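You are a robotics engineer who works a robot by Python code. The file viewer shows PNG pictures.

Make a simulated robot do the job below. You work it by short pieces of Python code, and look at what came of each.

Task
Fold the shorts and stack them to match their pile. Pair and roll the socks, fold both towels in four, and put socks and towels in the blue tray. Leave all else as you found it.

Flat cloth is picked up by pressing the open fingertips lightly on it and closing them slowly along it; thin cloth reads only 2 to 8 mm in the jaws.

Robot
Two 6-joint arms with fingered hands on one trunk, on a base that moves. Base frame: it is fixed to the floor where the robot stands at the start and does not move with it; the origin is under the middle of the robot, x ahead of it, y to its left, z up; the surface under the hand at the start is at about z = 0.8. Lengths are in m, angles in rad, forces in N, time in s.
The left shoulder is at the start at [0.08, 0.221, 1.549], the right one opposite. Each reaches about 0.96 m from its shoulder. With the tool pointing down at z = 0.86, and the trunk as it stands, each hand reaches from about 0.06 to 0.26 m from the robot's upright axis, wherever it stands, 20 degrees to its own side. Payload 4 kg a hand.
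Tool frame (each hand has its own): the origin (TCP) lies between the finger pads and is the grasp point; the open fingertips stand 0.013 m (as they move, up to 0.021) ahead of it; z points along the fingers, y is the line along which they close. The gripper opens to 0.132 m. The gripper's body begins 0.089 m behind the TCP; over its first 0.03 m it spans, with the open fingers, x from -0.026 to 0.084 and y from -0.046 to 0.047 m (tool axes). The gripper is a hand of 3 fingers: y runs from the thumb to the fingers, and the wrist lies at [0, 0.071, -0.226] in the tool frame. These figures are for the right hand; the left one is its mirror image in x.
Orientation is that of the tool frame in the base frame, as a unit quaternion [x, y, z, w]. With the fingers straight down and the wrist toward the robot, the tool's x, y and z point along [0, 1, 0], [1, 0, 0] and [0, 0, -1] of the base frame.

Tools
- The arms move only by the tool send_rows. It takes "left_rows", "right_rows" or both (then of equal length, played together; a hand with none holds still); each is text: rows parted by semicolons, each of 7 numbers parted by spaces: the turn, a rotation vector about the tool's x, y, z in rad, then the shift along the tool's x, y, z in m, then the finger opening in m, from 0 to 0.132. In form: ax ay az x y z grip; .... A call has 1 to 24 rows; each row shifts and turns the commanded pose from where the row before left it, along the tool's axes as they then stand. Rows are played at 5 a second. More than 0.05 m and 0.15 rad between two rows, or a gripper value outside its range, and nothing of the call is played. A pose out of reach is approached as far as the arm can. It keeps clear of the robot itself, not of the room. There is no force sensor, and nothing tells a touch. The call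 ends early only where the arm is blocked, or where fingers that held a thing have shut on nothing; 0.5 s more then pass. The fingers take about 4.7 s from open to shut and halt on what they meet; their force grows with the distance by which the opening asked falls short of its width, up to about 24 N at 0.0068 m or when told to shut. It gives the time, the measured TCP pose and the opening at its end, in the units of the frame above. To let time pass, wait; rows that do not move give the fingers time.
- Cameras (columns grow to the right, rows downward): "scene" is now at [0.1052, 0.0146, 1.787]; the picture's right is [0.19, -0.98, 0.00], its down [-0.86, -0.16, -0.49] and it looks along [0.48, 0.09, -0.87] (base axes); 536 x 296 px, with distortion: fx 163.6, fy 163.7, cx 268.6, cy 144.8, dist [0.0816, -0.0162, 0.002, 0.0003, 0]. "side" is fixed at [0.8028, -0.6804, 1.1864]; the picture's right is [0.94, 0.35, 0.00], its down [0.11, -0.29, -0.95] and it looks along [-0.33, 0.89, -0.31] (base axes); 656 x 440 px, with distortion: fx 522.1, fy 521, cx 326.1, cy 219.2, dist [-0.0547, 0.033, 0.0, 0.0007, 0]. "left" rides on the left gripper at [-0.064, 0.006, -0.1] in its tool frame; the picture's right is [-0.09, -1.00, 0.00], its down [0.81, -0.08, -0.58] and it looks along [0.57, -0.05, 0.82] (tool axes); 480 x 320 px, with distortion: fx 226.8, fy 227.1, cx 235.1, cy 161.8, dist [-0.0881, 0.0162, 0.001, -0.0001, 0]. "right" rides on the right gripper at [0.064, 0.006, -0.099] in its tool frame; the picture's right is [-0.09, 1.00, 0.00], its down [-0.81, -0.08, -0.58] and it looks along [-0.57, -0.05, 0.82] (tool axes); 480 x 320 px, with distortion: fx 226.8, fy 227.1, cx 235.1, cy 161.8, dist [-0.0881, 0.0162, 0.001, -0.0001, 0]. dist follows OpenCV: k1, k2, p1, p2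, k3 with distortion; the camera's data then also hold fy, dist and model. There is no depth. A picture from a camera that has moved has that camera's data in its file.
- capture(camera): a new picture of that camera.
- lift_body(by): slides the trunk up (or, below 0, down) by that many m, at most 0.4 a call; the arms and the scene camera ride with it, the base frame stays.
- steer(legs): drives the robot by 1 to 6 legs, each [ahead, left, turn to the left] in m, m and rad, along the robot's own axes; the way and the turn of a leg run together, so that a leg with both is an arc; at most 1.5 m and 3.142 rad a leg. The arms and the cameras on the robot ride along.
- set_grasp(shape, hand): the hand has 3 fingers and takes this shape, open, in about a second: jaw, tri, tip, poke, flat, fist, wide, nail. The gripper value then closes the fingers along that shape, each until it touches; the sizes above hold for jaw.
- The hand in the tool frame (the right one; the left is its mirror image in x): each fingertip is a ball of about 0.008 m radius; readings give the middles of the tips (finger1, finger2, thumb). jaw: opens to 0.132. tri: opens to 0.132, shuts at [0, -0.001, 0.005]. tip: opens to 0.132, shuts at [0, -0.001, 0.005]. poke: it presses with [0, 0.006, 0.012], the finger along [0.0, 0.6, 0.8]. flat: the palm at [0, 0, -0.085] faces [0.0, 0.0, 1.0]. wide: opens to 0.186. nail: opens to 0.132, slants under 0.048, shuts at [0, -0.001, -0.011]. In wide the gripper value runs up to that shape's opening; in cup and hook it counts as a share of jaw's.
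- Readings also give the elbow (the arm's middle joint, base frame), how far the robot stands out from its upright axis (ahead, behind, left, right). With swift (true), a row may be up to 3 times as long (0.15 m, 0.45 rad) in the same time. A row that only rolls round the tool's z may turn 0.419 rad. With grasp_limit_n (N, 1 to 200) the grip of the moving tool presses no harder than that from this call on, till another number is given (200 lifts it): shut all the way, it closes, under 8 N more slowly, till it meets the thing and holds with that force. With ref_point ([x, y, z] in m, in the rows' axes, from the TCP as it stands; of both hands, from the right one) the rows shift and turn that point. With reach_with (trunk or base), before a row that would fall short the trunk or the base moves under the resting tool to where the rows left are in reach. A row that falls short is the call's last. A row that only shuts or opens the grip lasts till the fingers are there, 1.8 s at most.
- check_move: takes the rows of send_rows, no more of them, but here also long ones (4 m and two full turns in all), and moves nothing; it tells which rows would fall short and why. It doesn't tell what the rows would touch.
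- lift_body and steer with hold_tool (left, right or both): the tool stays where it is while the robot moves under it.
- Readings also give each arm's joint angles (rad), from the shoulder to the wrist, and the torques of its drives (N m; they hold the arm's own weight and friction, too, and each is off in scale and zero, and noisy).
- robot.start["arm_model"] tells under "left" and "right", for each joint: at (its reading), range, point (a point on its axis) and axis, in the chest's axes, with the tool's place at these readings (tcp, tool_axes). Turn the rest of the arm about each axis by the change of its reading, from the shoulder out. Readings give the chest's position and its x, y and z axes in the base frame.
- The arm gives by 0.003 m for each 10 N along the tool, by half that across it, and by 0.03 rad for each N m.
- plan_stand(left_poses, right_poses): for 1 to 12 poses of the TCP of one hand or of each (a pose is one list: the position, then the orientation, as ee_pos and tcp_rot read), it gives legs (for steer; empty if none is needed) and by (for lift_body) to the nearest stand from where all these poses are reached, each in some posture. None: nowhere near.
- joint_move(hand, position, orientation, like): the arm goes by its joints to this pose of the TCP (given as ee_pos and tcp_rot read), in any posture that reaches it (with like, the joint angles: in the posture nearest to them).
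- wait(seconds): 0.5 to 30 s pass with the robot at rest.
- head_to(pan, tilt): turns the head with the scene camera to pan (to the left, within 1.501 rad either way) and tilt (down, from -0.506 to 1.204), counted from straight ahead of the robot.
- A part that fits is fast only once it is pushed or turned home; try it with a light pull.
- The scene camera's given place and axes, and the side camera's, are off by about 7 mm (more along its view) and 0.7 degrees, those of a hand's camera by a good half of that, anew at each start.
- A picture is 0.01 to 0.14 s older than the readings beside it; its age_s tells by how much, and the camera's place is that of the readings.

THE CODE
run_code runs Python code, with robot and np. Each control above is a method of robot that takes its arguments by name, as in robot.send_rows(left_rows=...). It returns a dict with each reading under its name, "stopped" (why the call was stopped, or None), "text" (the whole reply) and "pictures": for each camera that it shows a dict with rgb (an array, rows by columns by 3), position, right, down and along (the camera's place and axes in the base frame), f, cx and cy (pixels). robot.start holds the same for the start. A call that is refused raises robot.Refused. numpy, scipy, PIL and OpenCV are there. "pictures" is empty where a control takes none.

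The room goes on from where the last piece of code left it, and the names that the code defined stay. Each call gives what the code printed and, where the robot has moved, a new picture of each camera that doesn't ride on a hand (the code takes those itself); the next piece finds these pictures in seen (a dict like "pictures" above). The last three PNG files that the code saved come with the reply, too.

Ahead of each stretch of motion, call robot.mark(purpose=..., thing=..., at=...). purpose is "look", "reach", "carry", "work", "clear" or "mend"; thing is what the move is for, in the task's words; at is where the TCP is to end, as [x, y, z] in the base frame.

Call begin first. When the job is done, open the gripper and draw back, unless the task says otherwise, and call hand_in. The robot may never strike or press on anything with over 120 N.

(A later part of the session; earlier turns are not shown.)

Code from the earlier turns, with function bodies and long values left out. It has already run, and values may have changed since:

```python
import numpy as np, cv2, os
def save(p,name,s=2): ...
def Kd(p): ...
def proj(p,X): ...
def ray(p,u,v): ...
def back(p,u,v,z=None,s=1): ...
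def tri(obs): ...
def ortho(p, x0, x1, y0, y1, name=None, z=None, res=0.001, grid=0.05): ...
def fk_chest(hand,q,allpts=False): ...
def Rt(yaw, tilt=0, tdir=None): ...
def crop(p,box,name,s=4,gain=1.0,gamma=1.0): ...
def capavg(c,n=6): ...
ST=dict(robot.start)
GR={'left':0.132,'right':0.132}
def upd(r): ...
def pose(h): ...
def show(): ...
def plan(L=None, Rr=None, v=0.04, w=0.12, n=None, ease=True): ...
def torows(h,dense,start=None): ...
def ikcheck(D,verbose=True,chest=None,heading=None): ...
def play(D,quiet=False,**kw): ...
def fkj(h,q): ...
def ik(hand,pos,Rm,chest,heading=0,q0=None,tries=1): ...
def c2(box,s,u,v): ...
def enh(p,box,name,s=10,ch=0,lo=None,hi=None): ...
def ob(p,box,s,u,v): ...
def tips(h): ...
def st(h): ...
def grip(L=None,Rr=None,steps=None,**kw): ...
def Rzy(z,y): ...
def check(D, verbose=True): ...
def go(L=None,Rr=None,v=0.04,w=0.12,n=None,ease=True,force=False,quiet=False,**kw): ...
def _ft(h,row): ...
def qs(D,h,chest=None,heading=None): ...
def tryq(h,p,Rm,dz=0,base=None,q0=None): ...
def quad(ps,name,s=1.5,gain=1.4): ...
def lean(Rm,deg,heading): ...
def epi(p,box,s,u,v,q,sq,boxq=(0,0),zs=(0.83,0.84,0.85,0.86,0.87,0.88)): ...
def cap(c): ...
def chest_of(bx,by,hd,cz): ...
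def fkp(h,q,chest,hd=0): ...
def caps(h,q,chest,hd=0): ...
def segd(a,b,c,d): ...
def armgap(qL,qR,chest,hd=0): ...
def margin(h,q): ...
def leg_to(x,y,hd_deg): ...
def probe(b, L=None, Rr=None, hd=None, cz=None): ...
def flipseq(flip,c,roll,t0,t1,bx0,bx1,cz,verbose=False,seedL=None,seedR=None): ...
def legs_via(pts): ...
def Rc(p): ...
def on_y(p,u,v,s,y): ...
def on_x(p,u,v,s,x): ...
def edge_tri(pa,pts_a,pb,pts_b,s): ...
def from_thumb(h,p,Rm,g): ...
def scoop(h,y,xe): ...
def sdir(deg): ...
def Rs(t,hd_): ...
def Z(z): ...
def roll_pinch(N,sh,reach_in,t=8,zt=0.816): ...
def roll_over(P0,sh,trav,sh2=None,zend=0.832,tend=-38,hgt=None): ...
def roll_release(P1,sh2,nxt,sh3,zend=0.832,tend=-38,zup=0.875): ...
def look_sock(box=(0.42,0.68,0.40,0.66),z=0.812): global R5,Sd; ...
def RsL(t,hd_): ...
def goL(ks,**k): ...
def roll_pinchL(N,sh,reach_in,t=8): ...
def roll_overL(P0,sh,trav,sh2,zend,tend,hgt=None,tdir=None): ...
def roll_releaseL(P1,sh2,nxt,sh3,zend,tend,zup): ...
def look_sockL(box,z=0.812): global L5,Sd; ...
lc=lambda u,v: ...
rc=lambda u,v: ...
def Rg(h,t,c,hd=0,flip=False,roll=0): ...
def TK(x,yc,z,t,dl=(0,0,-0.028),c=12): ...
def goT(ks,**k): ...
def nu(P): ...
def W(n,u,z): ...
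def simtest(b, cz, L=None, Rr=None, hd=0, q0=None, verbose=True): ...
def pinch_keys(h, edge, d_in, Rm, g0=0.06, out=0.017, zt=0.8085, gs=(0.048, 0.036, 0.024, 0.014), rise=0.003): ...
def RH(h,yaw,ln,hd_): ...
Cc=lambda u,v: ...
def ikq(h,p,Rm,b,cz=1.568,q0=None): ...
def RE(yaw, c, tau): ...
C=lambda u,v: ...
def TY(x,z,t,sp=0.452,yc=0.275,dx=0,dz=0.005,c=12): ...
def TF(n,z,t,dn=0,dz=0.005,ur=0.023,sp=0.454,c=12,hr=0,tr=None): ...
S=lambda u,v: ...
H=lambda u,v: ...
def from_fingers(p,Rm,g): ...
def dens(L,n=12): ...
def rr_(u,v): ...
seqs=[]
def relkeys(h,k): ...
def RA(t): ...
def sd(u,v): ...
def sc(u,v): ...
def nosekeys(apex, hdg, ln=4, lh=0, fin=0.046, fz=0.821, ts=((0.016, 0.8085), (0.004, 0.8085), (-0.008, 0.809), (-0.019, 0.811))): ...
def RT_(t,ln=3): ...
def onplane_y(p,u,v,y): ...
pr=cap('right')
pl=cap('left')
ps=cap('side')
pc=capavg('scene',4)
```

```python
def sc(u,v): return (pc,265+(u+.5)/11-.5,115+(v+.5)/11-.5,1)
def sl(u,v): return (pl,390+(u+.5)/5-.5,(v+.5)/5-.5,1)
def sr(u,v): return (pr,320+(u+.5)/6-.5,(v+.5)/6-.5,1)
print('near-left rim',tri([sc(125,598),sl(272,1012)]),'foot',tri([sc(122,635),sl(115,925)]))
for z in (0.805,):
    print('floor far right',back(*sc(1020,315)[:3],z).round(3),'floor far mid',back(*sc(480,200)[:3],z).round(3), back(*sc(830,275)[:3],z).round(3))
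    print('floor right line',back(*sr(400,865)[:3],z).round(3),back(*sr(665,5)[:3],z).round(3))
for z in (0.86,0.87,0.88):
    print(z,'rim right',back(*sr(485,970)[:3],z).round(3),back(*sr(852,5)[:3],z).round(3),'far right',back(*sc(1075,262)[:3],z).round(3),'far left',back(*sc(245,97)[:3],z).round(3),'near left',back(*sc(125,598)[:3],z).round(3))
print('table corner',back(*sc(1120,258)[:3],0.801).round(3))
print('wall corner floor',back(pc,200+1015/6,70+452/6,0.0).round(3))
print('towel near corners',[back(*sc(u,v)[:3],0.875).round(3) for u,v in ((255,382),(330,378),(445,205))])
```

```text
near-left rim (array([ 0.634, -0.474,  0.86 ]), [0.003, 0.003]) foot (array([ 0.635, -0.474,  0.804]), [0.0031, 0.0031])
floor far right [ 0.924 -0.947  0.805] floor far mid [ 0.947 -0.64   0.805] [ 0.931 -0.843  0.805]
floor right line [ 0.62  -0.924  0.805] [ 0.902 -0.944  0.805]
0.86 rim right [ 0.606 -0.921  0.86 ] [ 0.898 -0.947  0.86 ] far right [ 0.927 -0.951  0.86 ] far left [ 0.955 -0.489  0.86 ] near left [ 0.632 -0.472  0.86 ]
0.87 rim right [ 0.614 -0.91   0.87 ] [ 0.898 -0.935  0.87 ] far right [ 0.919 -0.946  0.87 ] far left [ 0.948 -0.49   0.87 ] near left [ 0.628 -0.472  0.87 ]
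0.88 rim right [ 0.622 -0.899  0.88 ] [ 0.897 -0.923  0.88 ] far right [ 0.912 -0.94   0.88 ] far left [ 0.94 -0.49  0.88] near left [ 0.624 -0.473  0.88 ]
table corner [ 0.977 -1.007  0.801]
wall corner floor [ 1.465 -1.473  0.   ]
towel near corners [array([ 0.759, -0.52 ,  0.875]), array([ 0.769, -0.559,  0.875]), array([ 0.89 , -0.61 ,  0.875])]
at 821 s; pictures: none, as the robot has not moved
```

```python
print('white',[back(pc,200+u/6,70+v/6,0.815).round(3) for u,v in ((58,527),(275,597),(210,750))])
def RY(t,hd_=86.7,ln=4): return lean(Rs(t,hd_),ln,-3.3)
lay=[((0.846,-0.860,1.058),RY(-10,94),0),((0.848,-0.82,1.032),RY(-12,92),0),((0.851,-0.762,0.988),RY(-16,89),0),((0.855,-0.705,0.928),RY(-20),0),((0.859,-0.664,0.873),RY(-22),0),((0.861,-0.645,0.835),RY(-22),0)]
pre=[((0.843,-0.72,1.10),RY(-9,92),0),((0.845,-0.865,1.085),RY(-10,96,5),0)]
D=plan(Rr=pre+lay); ikcheck(D)
go(Rr=pre,v=0.022)
upd(robot.wait(seconds=1.5))
pr=cap('right'); save(pr,'b.png'); pc=cap('scene'); crop(pc,(265,100,400,210),'c.png',9,1.5)
```

```text
white [array([ 0.645, -0.065,  0.815]), array([ 0.612, -0.298,  0.815]), array([ 0.462, -0.279,  0.815])]
right rows 19 bad [(5, 0.004), (6, 0.013), (7, 0.018), (8, 0.018)] margin 0.00 (5, 5) maxstep 0.22 end q [-0.19  0.72  0.    0.47  0.33 -1.07  1.66]
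right rows 16 bad [(9, 0.003), (10, 0.006), (11, 0.01), (12, 0.012), (13, 0.015), (14, 0.017), (15, 0.017)] margin 0.00 (5, 9) maxstep 0.05 end q [ 0.28  0.63  0.    1.39  0.58 -2.01  1.43]
right hand would fall short: row 10, 11, 12, 13, 14, 15 (row 10: joint 5 at its end (1 is at the shoulder); short by 0.011 m and 0.017 rad; the last pose is in reach with the trunk moved by 0.05 m; with reach_with the robot looks for a place from which the rows are in reach)
Traceback (most recent call last):
  File "code285", line 6, in <module>
    go(Rr=pre,v=0.022)
    ~~^^^^^^^^^^^^^^^^
  File "code20", line 13, in go
    if not b and not force: raise Exception('not in reach')
                            ^^^^^^^^^^^^^^^^^^^^^^^^^^^^^^^
Exception: not in reach
at 824 s; pictures: scene, side
```

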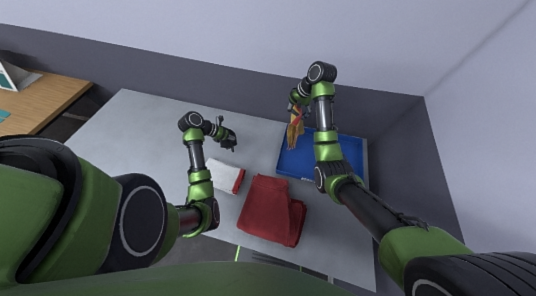

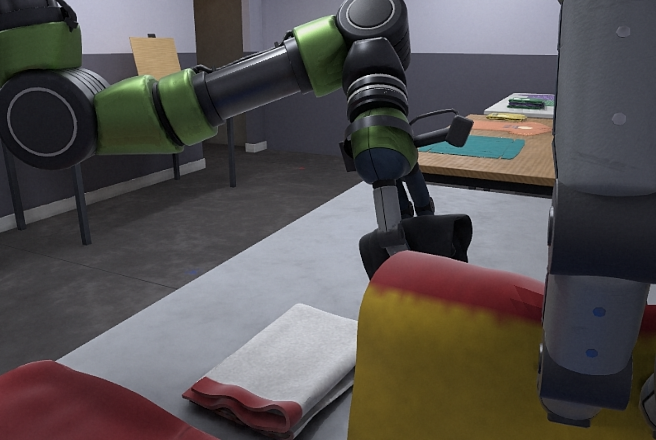

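```python
lay=[((0.846,-0.852,1.045),RY(-16,94,6),0),((0.848,-0.815,1.028),RY(-16,92,5),0),((0.851,-0.762,0.988),RY(-18,89),0),((0.855,-0.705,0.928),RY(-20),0),((0.859,-0.664,0.873),RY(-22),0),((0.861,-0.645,0.835),RY(-22),0)]
pre=[((0.843,-0.68,1.08),RY(-12,92,5),0),((0.845,-0.865,1.062),RY(-16,96,6),0)]
D=plan(Rr=pre+lay); ikcheck(D)
go(Rr=pre,v=0.022)
upd(robot.wait(seconds=1.5))
pr=cap('right'); save(pr,'b.png'); pc=cap('scene'); crop(pc,(265,100,400,210),'c.png',9,1.5)
```

```text
right rows 19 bad [] margin 0.00 (5, 7) maxstep 0.22 end q [-0.19  0.72  0.    0.47  0.33 -1.07  1.66]
right rows 16 bad [] margin 0.01 (5, 15) maxstep 0.05 end q [ 0.24  0.57  0.    1.42  0.45 -2.    1.39]
check ok
right err [-0.     0.002  0.002] rot 0.006
left [ 0.711 -0.196  0.98 ] z [ 0.31  0.   -0.95] y [0. 1. 0.] open 0.026 q [ 0.42  0.06  0.    1.86  0.8  -1.87  1.3 ]
right [ 0.845 -0.863  1.063] z [ 0.13 -0.28 -0.95] y [ 0.07 -0.95  0.29] open 0.0144 q [ 0.25  0.56  0.    1.44  0.46 -2.01  1.39]
base [0.1935, -0.5083, 0.004] chest [0.1999, -0.5083, 1.4865] t 827.7 stopped None
at 830 s; pictures: scene, side, b.png, c.png
```

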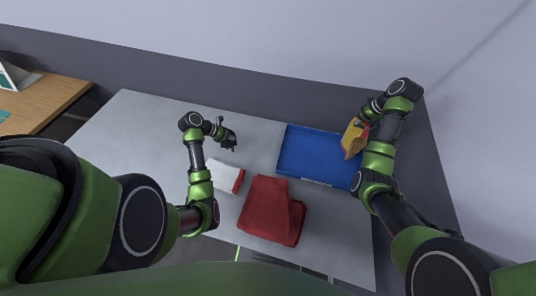

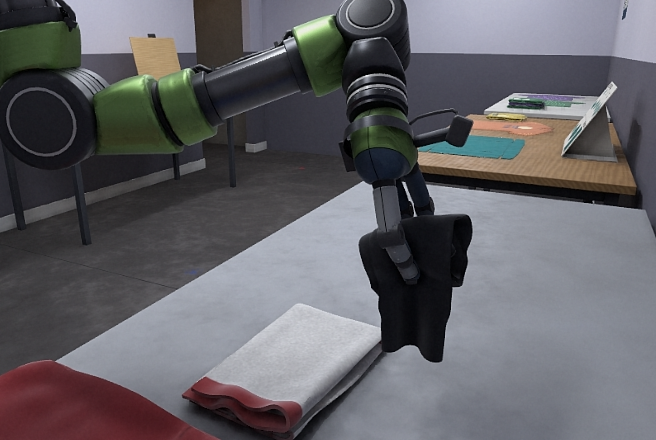

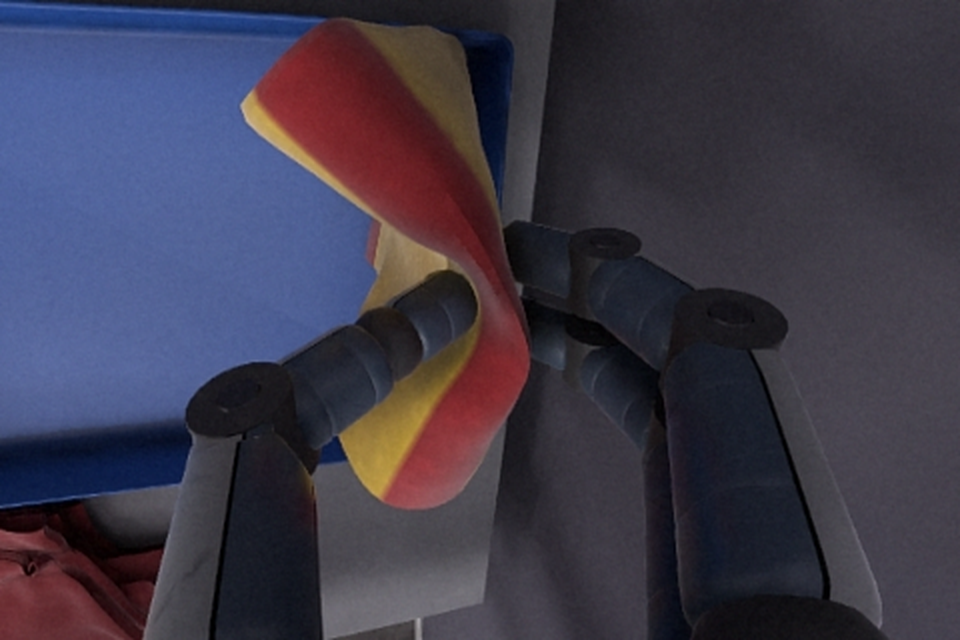

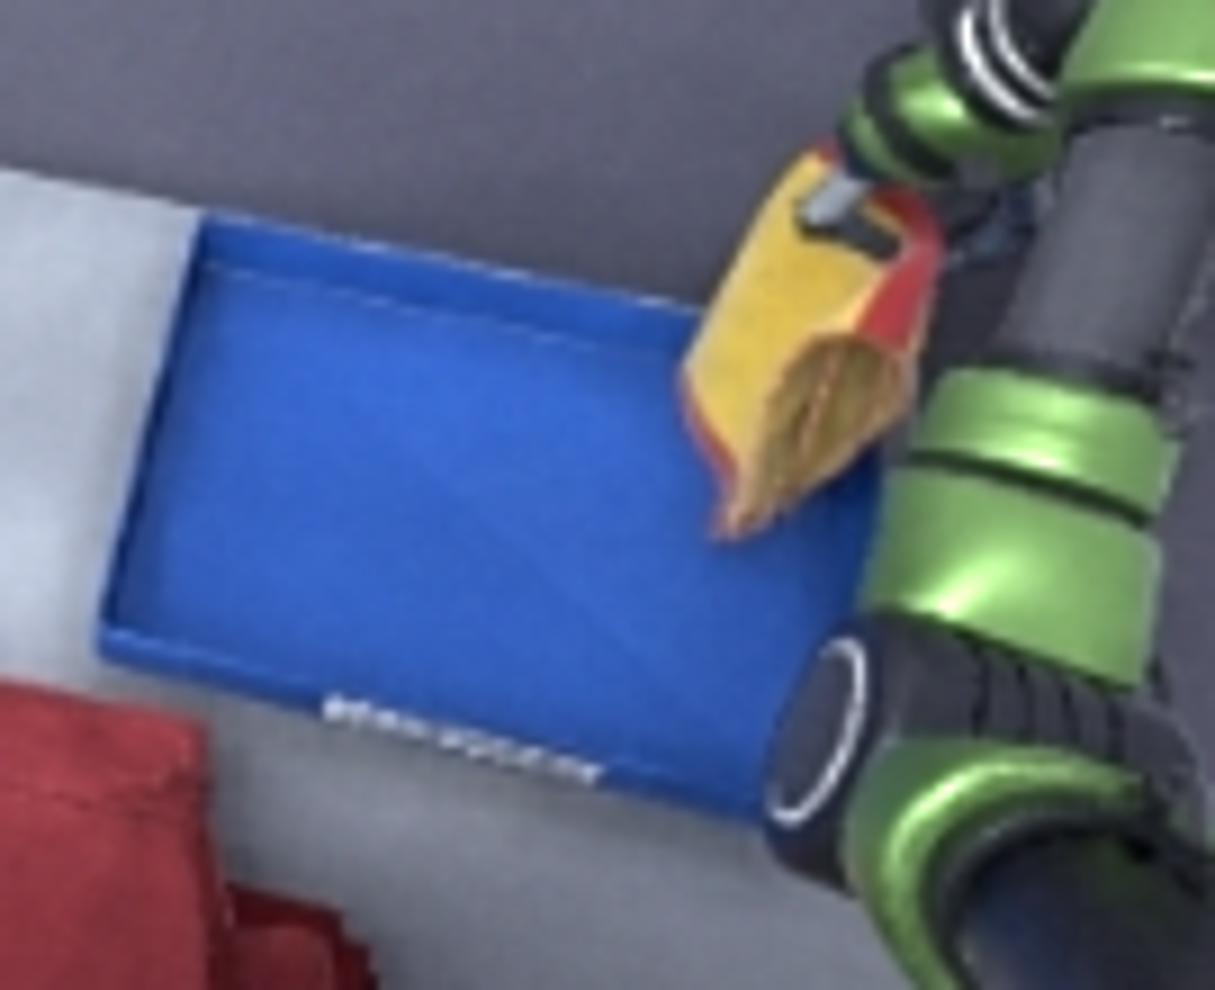

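```python
print([back(pc,u,v,0.82).round(3) for u,v in ((344.1,159.4),(340.6,142.8),(345.8,152))])
go(Rr=lay,v=0.016)
pr=cap('right'); save(pr,'b.png'); pc=capavg('scene',3); crop(pc,(265,100,400,210),'c.png',9,1.5)
```

```text
[array([ 0.785, -0.858,  0.82 ]), array([ 0.897, -0.841,  0.82 ]), array([ 0.837, -0.87 ,  0.82 ])]
right rows 22 bad [] margin 0.03 (5, 0) maxstep 0.12 end q [-0.18  0.71  0.    0.49  0.33 -1.08  1.66]
check ok
right err [ 0.001  0.001 -0.   ] rot 0.004
left [ 0.711 -0.196  0.98 ] z [ 0.31 -0.   -0.95] y [0. 1. 0.] open 0.026 q [ 0.42  0.06  0.    1.86  0.8  -1.87  1.3 ]
right [ 0.862 -0.644  0.835] z [ 0.05 -0.37 -0.93] y [-0.08 -0.93  0.37] open 0.0144 q [-0.18  0.68  0.    0.55  0.33 -1.11  1.67]
base [0.1935, -0.5083, 0.004] chest [0.1998, -0.5072, 1.4866] t 835.3 stopped None
at 835 s; pictures: scene, side, b.png, c.png
```

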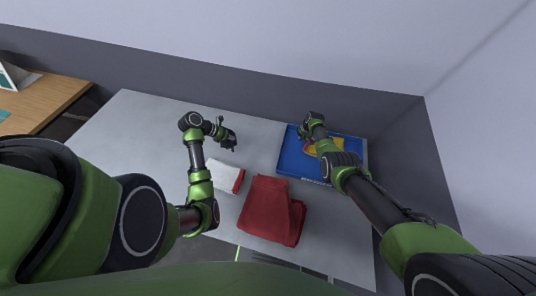

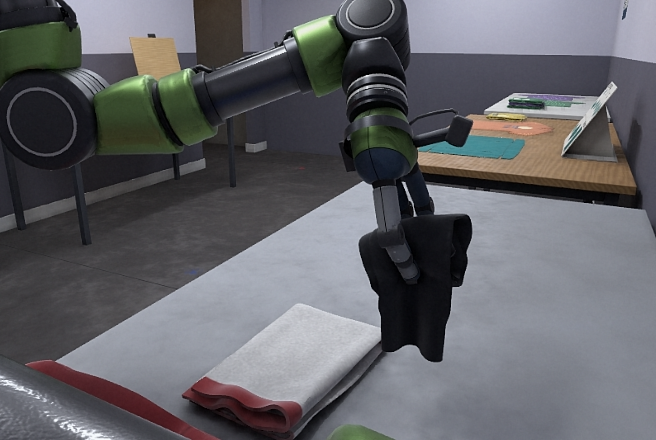

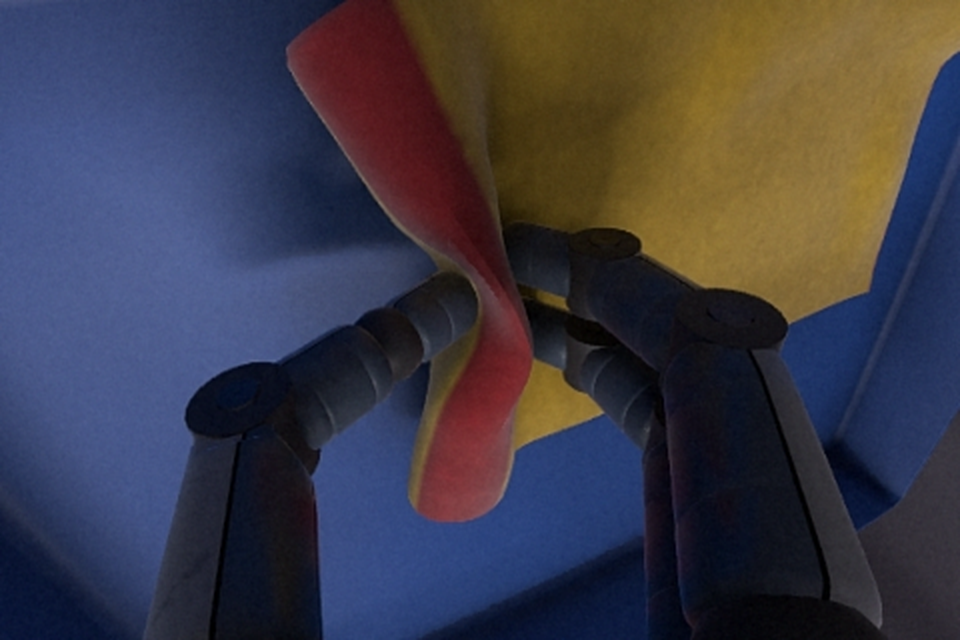

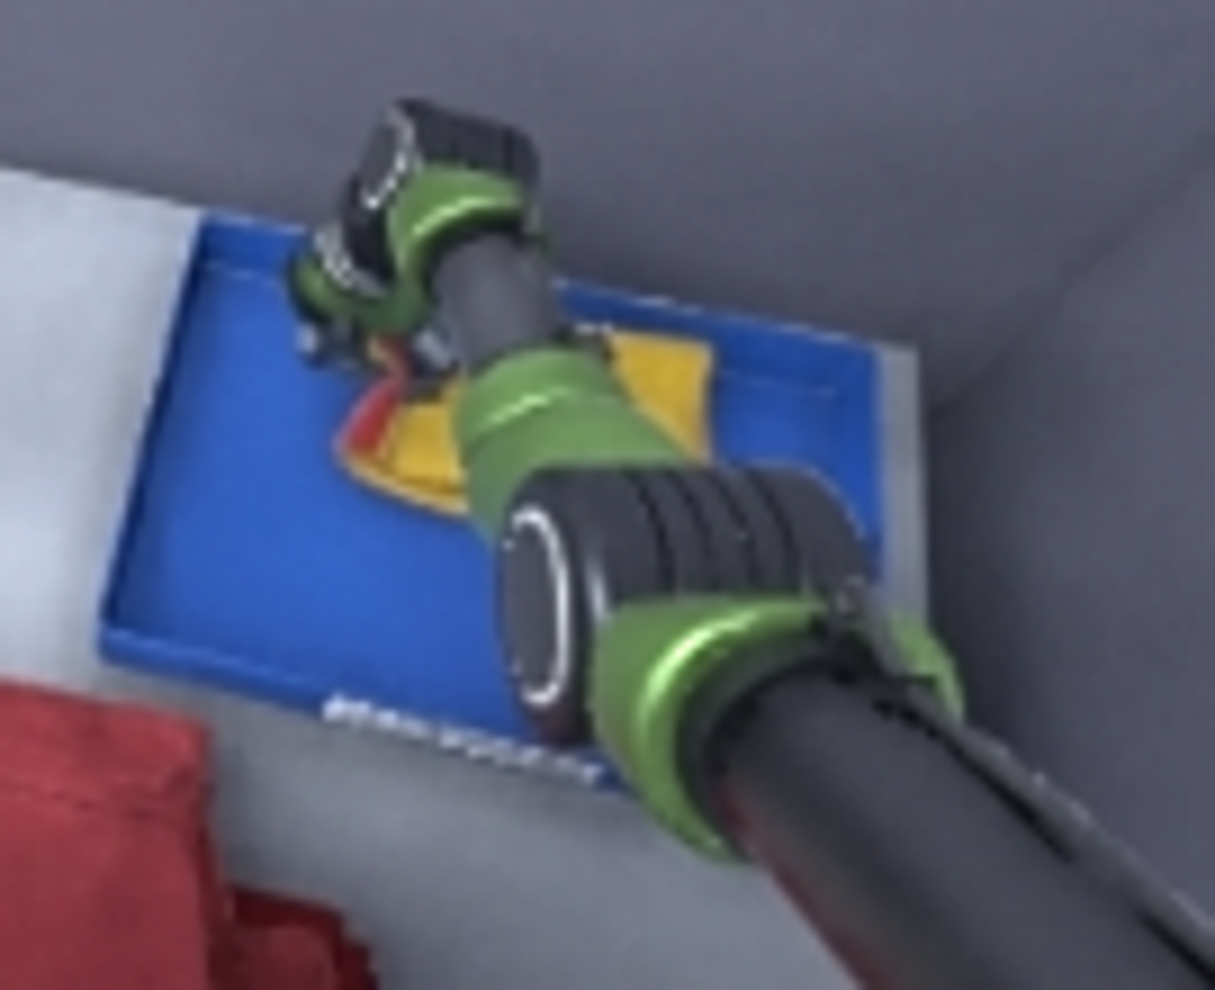

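```python
for z in (0.812,0.822):
    print(z,'end near',back(pr,870/2,292/2,z).round(3),'end mid',back(pr,935/2,75/2,z).round(3),'side',back(pr,515/2,452/2,z).round(3))
for z in (0.82,0.835,0.845): print('far corner',back(pc,265+712/9,100+347/9,z).round(3))
crop(pr,(380,0,480,180),'a.png',6,2.2)
```

```text
0.812 end near [ 0.77  -0.88   0.812] end mid [ 0.881 -0.879  0.812] side [ 0.775 -0.656  0.812]
0.822 end near [ 0.782 -0.858  0.822] end mid [ 0.884 -0.858  0.822] side [ 0.787 -0.652  0.822]
far corner [ 0.933 -0.862  0.82 ]
far corner [ 0.923 -0.856  0.835]
far corner [ 0.916 -0.852  0.845]
at 835 s; pictures: a.png
```

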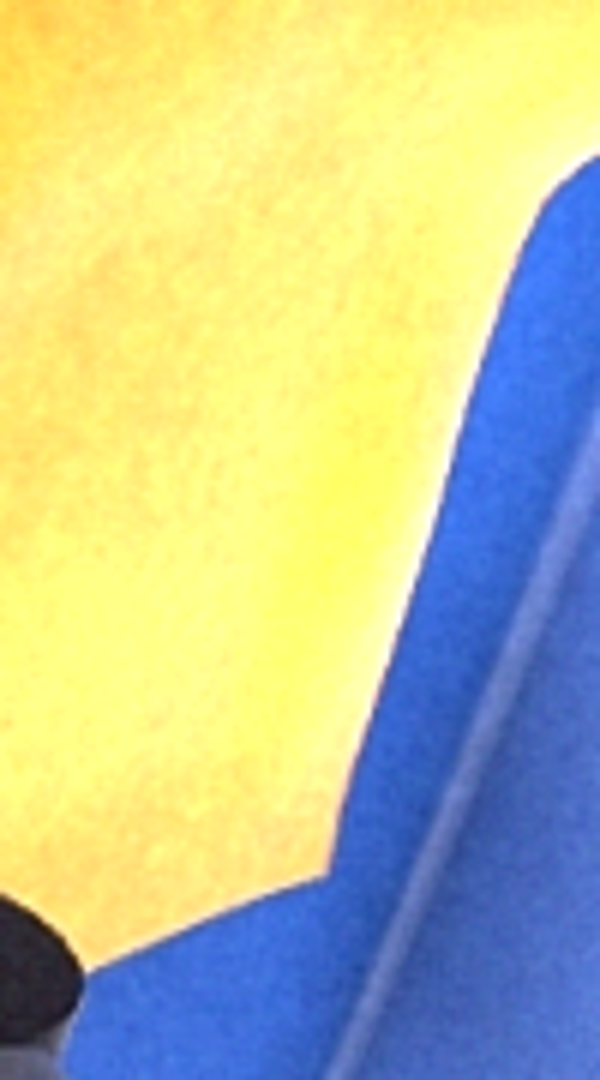

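```python
robot.mark(purpose='clear',thing='yellow towel',at=[0.80,-0.62,0.95])
def release_nose(o,up):
    p,m=pose('right'); th=tips('right')[2].copy(); th[2]=0.819
    m2=RY(-27)
    go(Rr=[from_thumb('right',th,m,0.022),from_thumb('right',th+o*0.008,m2,0.038)],v=0.005,n=5,quiet=True)
    go(Rr=[from_thumb('right',th+o*0.04+[0,0,0.003],m2,0.04),from_thumb('right',th+o*0.052+[0,0,0.04],m2,0.042),up],v=[0.012,0.02,0.03])
o=np.array([np.cos(np.radians(86.7)),np.sin(np.radians(86.7)),0])
release_nose(o,((0.80,-0.66,0.96),RY(-18,86.7,12),0.045))
pr=cap('right'); save(pr,'b.png'); pc=capavg('scene',3); crop(pc,(265,100,400,210),'c.png',9,1.5)
```

```text
check ok
right rows 10 bad [(4, 0.8), (5, 0.371), (6, 0.302), (7, 0.297), (8, 0.293), (9, 0.292)] margin 0.00 (6, 5) maxstep 2.84 end q [-0.17  0.39  0.    1.42  2.86  2.01  3.  ]
check ok
right err [-0.001  0.    -0.001] rot 0.003
left [ 0.711 -0.196  0.98 ] z [ 0.31 -0.   -0.95] y [0. 1. 0.] open 0.026 q [ 0.42  0.07  0.    1.85  0.8  -1.86  1.3 ]
right [ 0.799 -0.66   0.96 ] z [ 0.18 -0.32 -0.93] y [-0.12 -0.95  0.3 ] open 0.0448 q [-0.16  0.27  0.    1.57  0.33 -1.56  1.79]
base [0.1935, -0.5083, 0.004] chest [0.1995, -0.5073, 1.4865] t 841.0 stopped None
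at 841 s; pictures: scene, side, b.png, c.png
```

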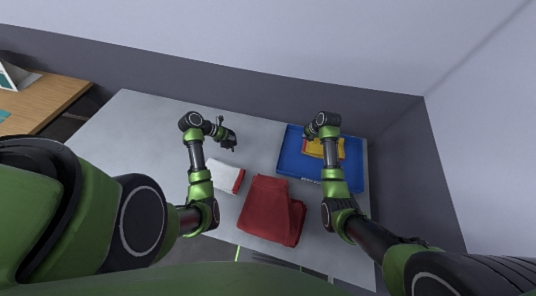

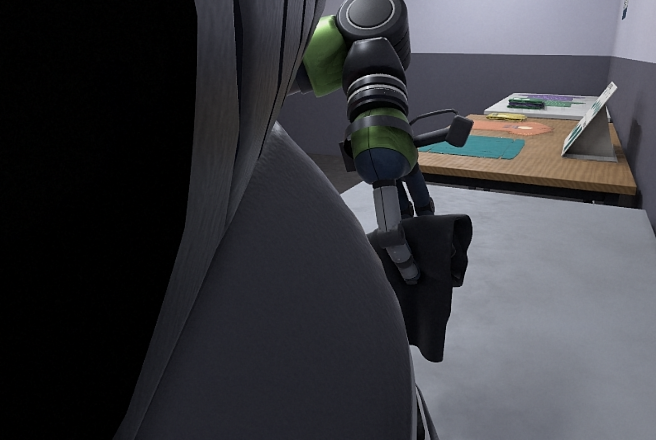

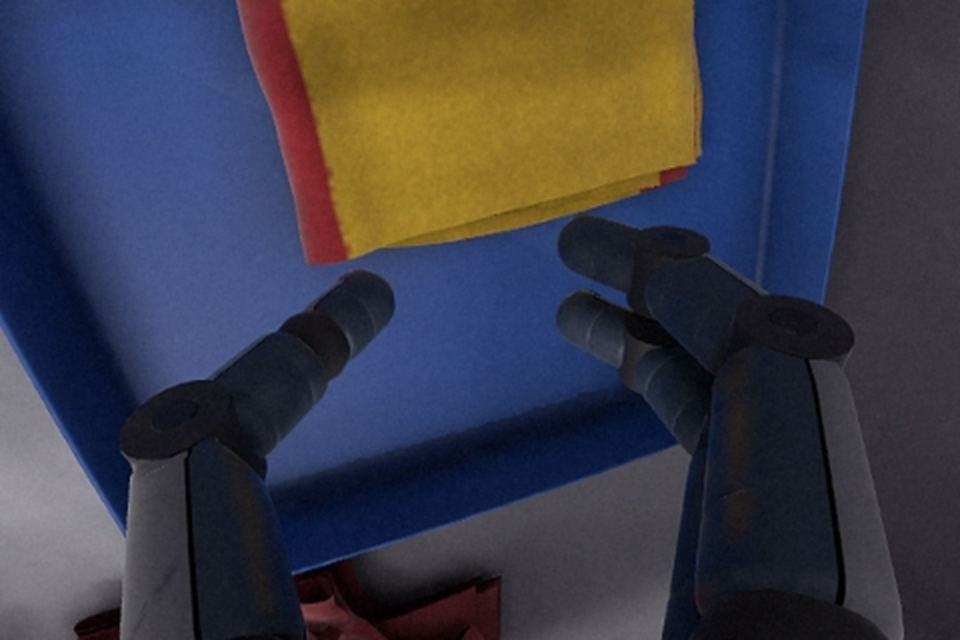

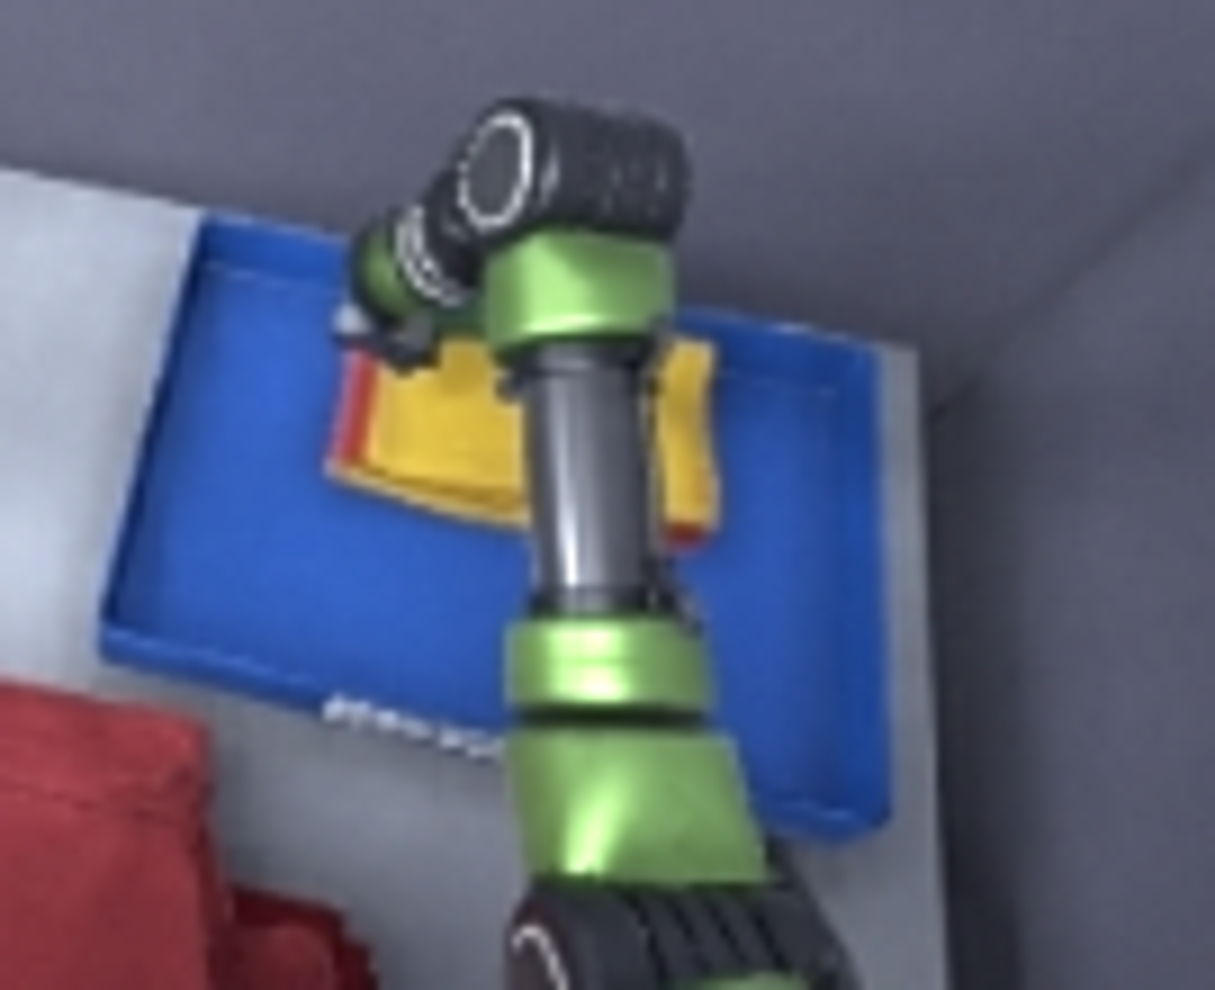

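```python
crop(pr,(110,0,380,150),'a.png',5,1.7)
ortho(pr,0.6,0.9,-0.98,-0.45,'b.png',z=0.812,res=0.0005)
for nm,u,v,z in (('nose near',308,263,0.82),('side mid',480,236,0.807),('red corner',686,178,0.81),('red corner low',640,194,0.806),('top corner',695,163,0.822)): print(nm,back(pr,u/2,v/2,z).round(3))
psx=seqs[0]
```

```text
nose near [ 0.792 -0.608  0.82 ]
side mid [ 0.777 -0.706  0.807]
red corner [ 0.778 -0.854  0.81 ]
red corner low [ 0.775 -0.82   0.806]
top corner [ 0.789 -0.851  0.822]
at 841 s; pictures: a.png, b.png
```

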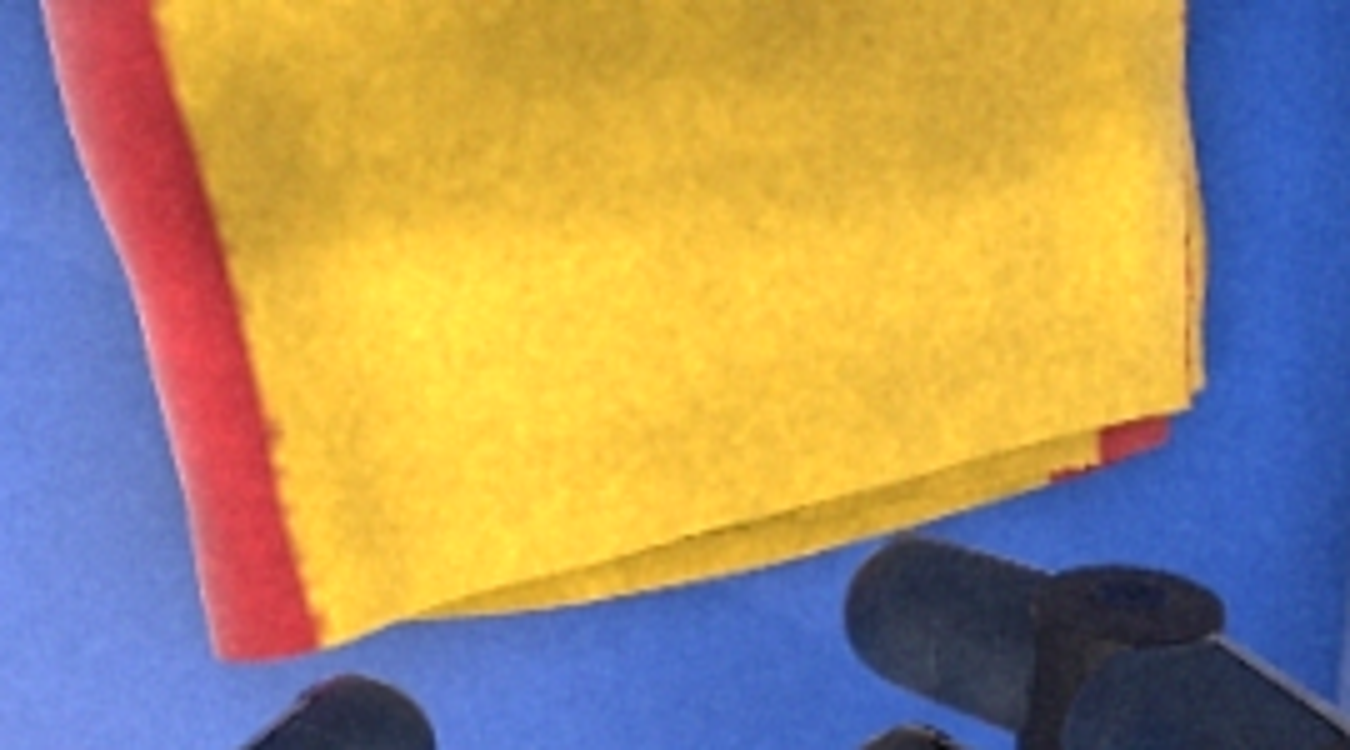

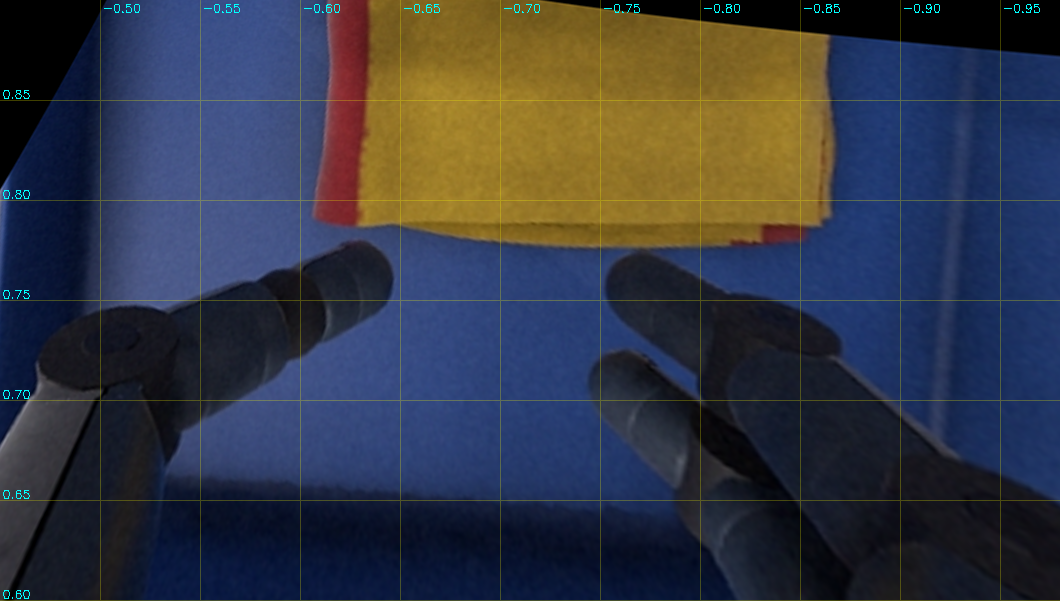

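```python
ps=cap('side'); crop(pc,(205,110,255,165),'a.png',16,1.8)
print(tri([(pc,232.6,151.3,1),(ps,384,350,1)])); print(onplane_y(ps,441,361,-0.215), tips('left'))
def RSK(fw,sd_): return lean(lean(Rt(87),sd_,87),fw,-3)
kL=[((0.80,-0.36,0.99),RSK(17,0),GR['left']),((0.85,-0.492,0.975),RSK(15,0),GR['left']),((0.853,-0.497,0.93),RSK(14,0),GR['left'])]
kL2=[((0.853,-0.502,0.905),RSK(14,0),GR['left']),((0.853,-0.53,0.878),RSK(14,2),GR['left']),((0.853,-0.556,0.85),RSK(13,6),GR['left']),((0.853,-0.552,0.83),RSK(13,10),GR['left'])]
D=plan(L=kL+kL2); ikcheck(D); print(GR)
qL,e,m=ikq('left',kL2[-1][0],kL2[-1][1],ST['robot x, y, heading'][:2],cz=1.4866)
qR,e2,m2=ikq('right',(0.72,-0.81,0.96),RY(-10,86.7,10),ST['robot x, y, heading'][:2],cz=1.4866); print(qL.round(2),m,qR.round(2),m2)
```

```text
(array([ 0.684, -0.208,  0.876]), [0.0005, 0.0005])
[ 0.746 -0.215  0.88 ] [[ 0.724 -0.174  0.978]
 [ 0.701 -0.176  0.971]
 [ 0.713 -0.219  0.976]]
left rows 14 bad [] margin 0.17 (5, 0) maxstep 0.29 end q [-0.42  0.76  0.    0.36  0.59 -0.81  1.53]
{'left': 0.034, 'right': 0.045}
[-0.41  0.77  0.    0.34  0.59 -0.8   1.52] 0.30843959500524504 [ 0.26  0.12  0.    1.77  0.56 -1.8   1.48] 0.20951325216649463
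at 841 s; pictures: a.png
```

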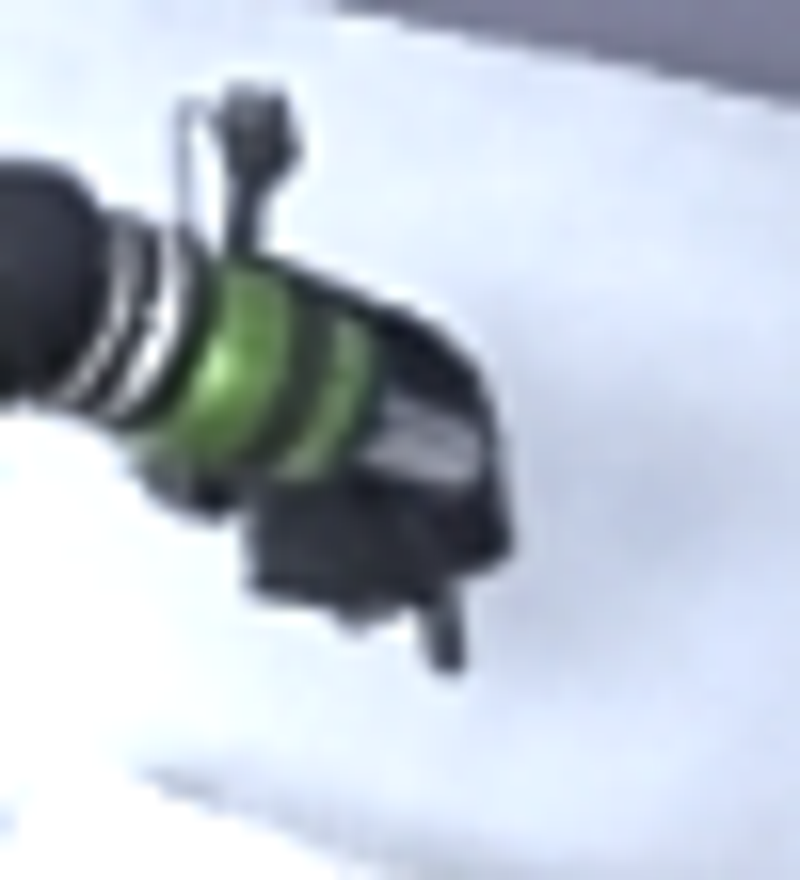

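```python
gL=0.026; GR['left']=gL
robot.mark(purpose='carry',thing='socks',at=[0.85,-0.56,0.83])
kL=[((0.79,-0.35,0.995),RSK(17,0),gL),((0.846,-0.49,0.985),RSK(16,0),gL),((0.848,-0.498,0.93),RSK(15,0),gL)]
kR=[((0.76,-0.74,0.965),RY(-14,86.7,11),0.045),((0.72,-0.81,0.96),RY(-10,86.7,10),0.045),((0.72,-0.81,0.96),RY(-10,86.7,10),0.045)]
print(armgap(qL,qR,np.array([0.1995,-0.5073,1.4865])))
go(L=kL,Rr=kR,v=[0.03,0.025,0.016])
upd(robot.wait(seconds=0.6))
pr=cap('right'); pl=cap('left'); quad([pl,pr],'b.png',s=1.5,gain=1.7); pc=capavg('scene',3); crop(pc,(265,100,400,210),'c.png',9,1.5)
```

```text
0.16757683838742943
left rows 17 bad [] margin 0.16 (5, 0) maxstep 0.07 end q [-0.26  0.44  0.    1.19  0.66 -1.29  1.61]
right rows 17 bad [] margin 0.21 (5, 12) maxstep 0.04 end q [ 0.27  0.11  0.    1.78  0.56 -1.8   1.47]
check ok
left err [ 0.    -0.001  0.001] rot 0.001
right err [ 0. -0.  0.] rot 0.005
left [ 0.848 -0.498  0.93 ] z [ 0.26 -0.01 -0.97] y [0.05 1.   0.  ] open 0.0264 q [-0.26  0.42  0.    1.23  0.66 -1.3   1.61]
right [ 0.72 -0.81  0.96] z [ 0.16 -0.19 -0.97] y [-0.09 -0.98  0.17] open 0.0448 q [ 0.26  0.1   0.    1.8   0.56 -1.8   1.48]
base [0.1935, -0.5083, 0.004] chest [0.1997, -0.5089, 1.4866] t 845.7 stopped None
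at 846 s; pictures: scene, side, b.png, c.png
```

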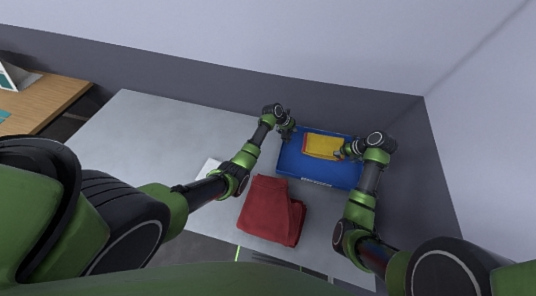

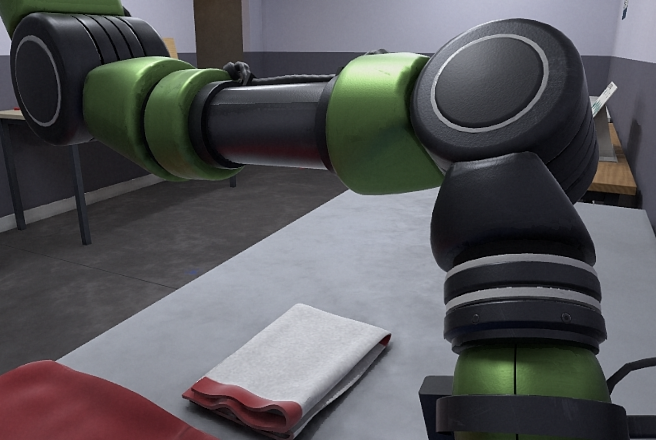

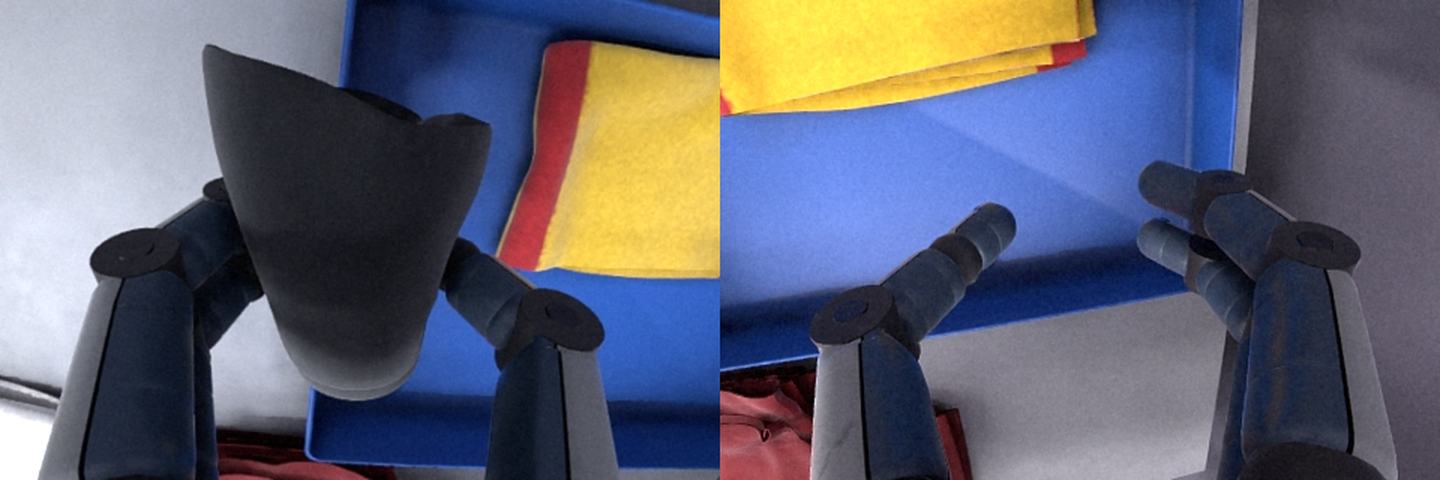

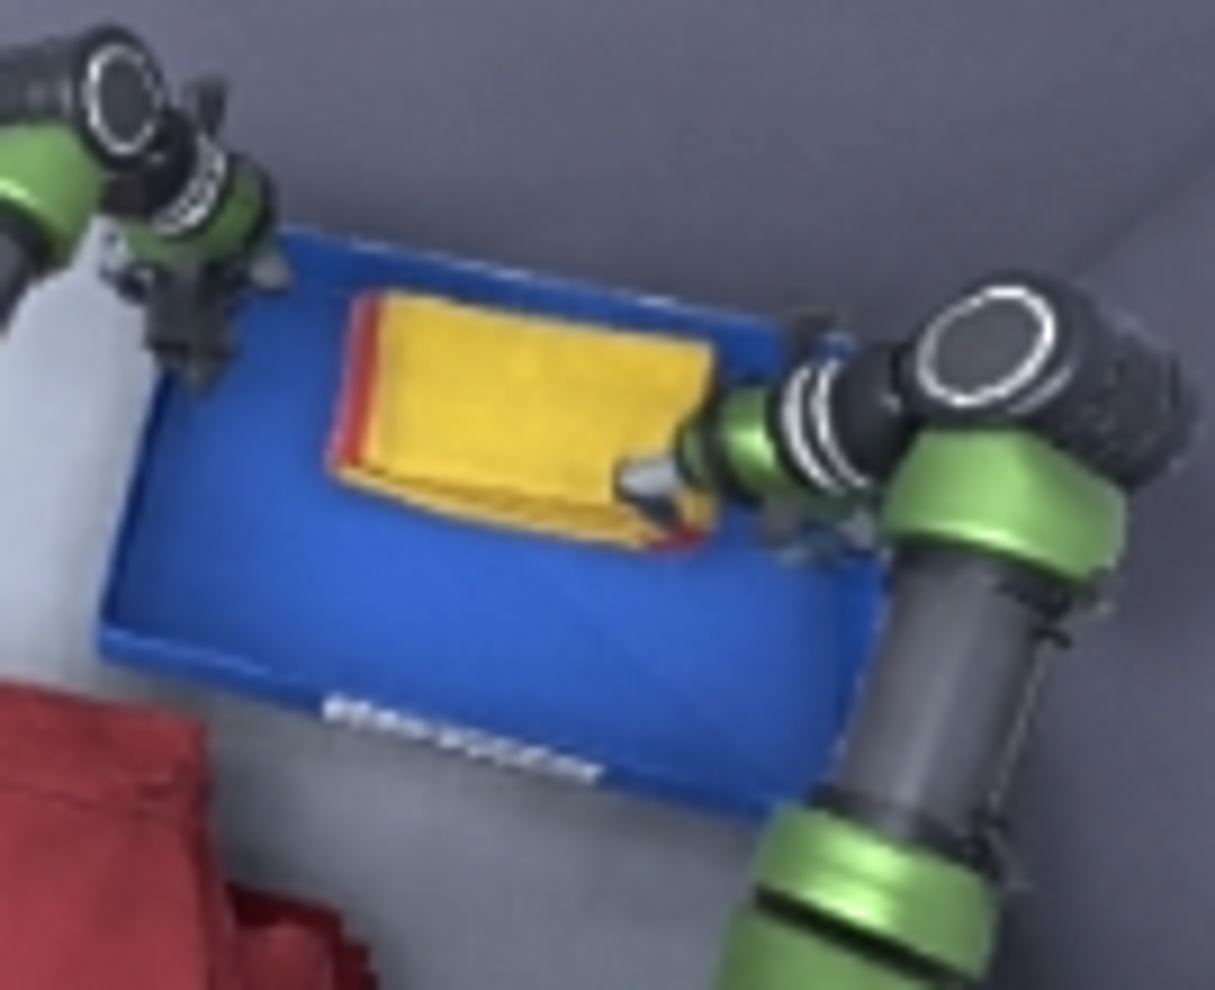

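```python
print('rim',[back(pl,u/1.5,v/1.5,0.86).round(3) for u,v in ((351,5),(344,70),(311,400))],'nose',[back(pl,u/1.5,v/1.5,0.817).round(3) for u,v in ((545,48),(530,170),(499,258))])
print('flap',back(pc,265+198/9,100+392/9,0.826).round(3))
kL2=[((0.848,-0.503,0.905),RSK(15,0),gL),((0.848,-0.533,0.882),RSK(15,2),gL),((0.848,-0.565,0.856),RSK(15,5),gL),((0.848,-0.562,0.838),RSK(14,9),gL),((0.848,-0.552,0.83),RSK(14,11),gL)]
go(L=kL2,v=0.01)
pl=cap('left'); save(pl,'b.png'); pc=capavg('scene',4); crop(pc,(270,110,330,165),'c.png',16,1.8); print(tips('left'))
```

```text
rim [array([ 0.938, -0.496,  0.86 ]), array([ 0.908, -0.494,  0.86 ]), array([ 0.699, -0.477,  0.86 ])] nose [array([ 0.935, -0.618,  0.817]), array([ 0.858, -0.623,  0.817]), array([ 0.793, -0.612,  0.817])]
flap [ 0.825 -0.512  0.826]
left rows 15 bad [] margin 0.47 (3, 14) maxstep 0.10 end q [-0.43  0.68  0.    0.51  0.53 -0.85  1.6 ]
check ok
left err [ 0.     0.    -0.001] rot 0.007
left [ 0.848 -0.552  0.83 ] z [ 0.25  0.17 -0.95] y [0.01 0.98 0.18] open 0.026 q [-0.43  0.64  0.    0.59  0.51 -0.88  1.62]
right [ 0.72  -0.811  0.96 ] z [ 0.16 -0.18 -0.97] y [-0.09 -0.98  0.17] open 0.0448 q [ 0.26  0.1   0.    1.8   0.56 -1.8   1.48]
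base [0.1935, -0.5083, 0.004] chest [0.1998, -0.5094, 1.4866] t 850.6 stopped None
[[ 0.86  -0.531  0.832]
 [ 0.838 -0.529  0.825]
 [ 0.849 -0.572  0.822]]
at 851 s; pictures: scene, side, b.png, c.png
```

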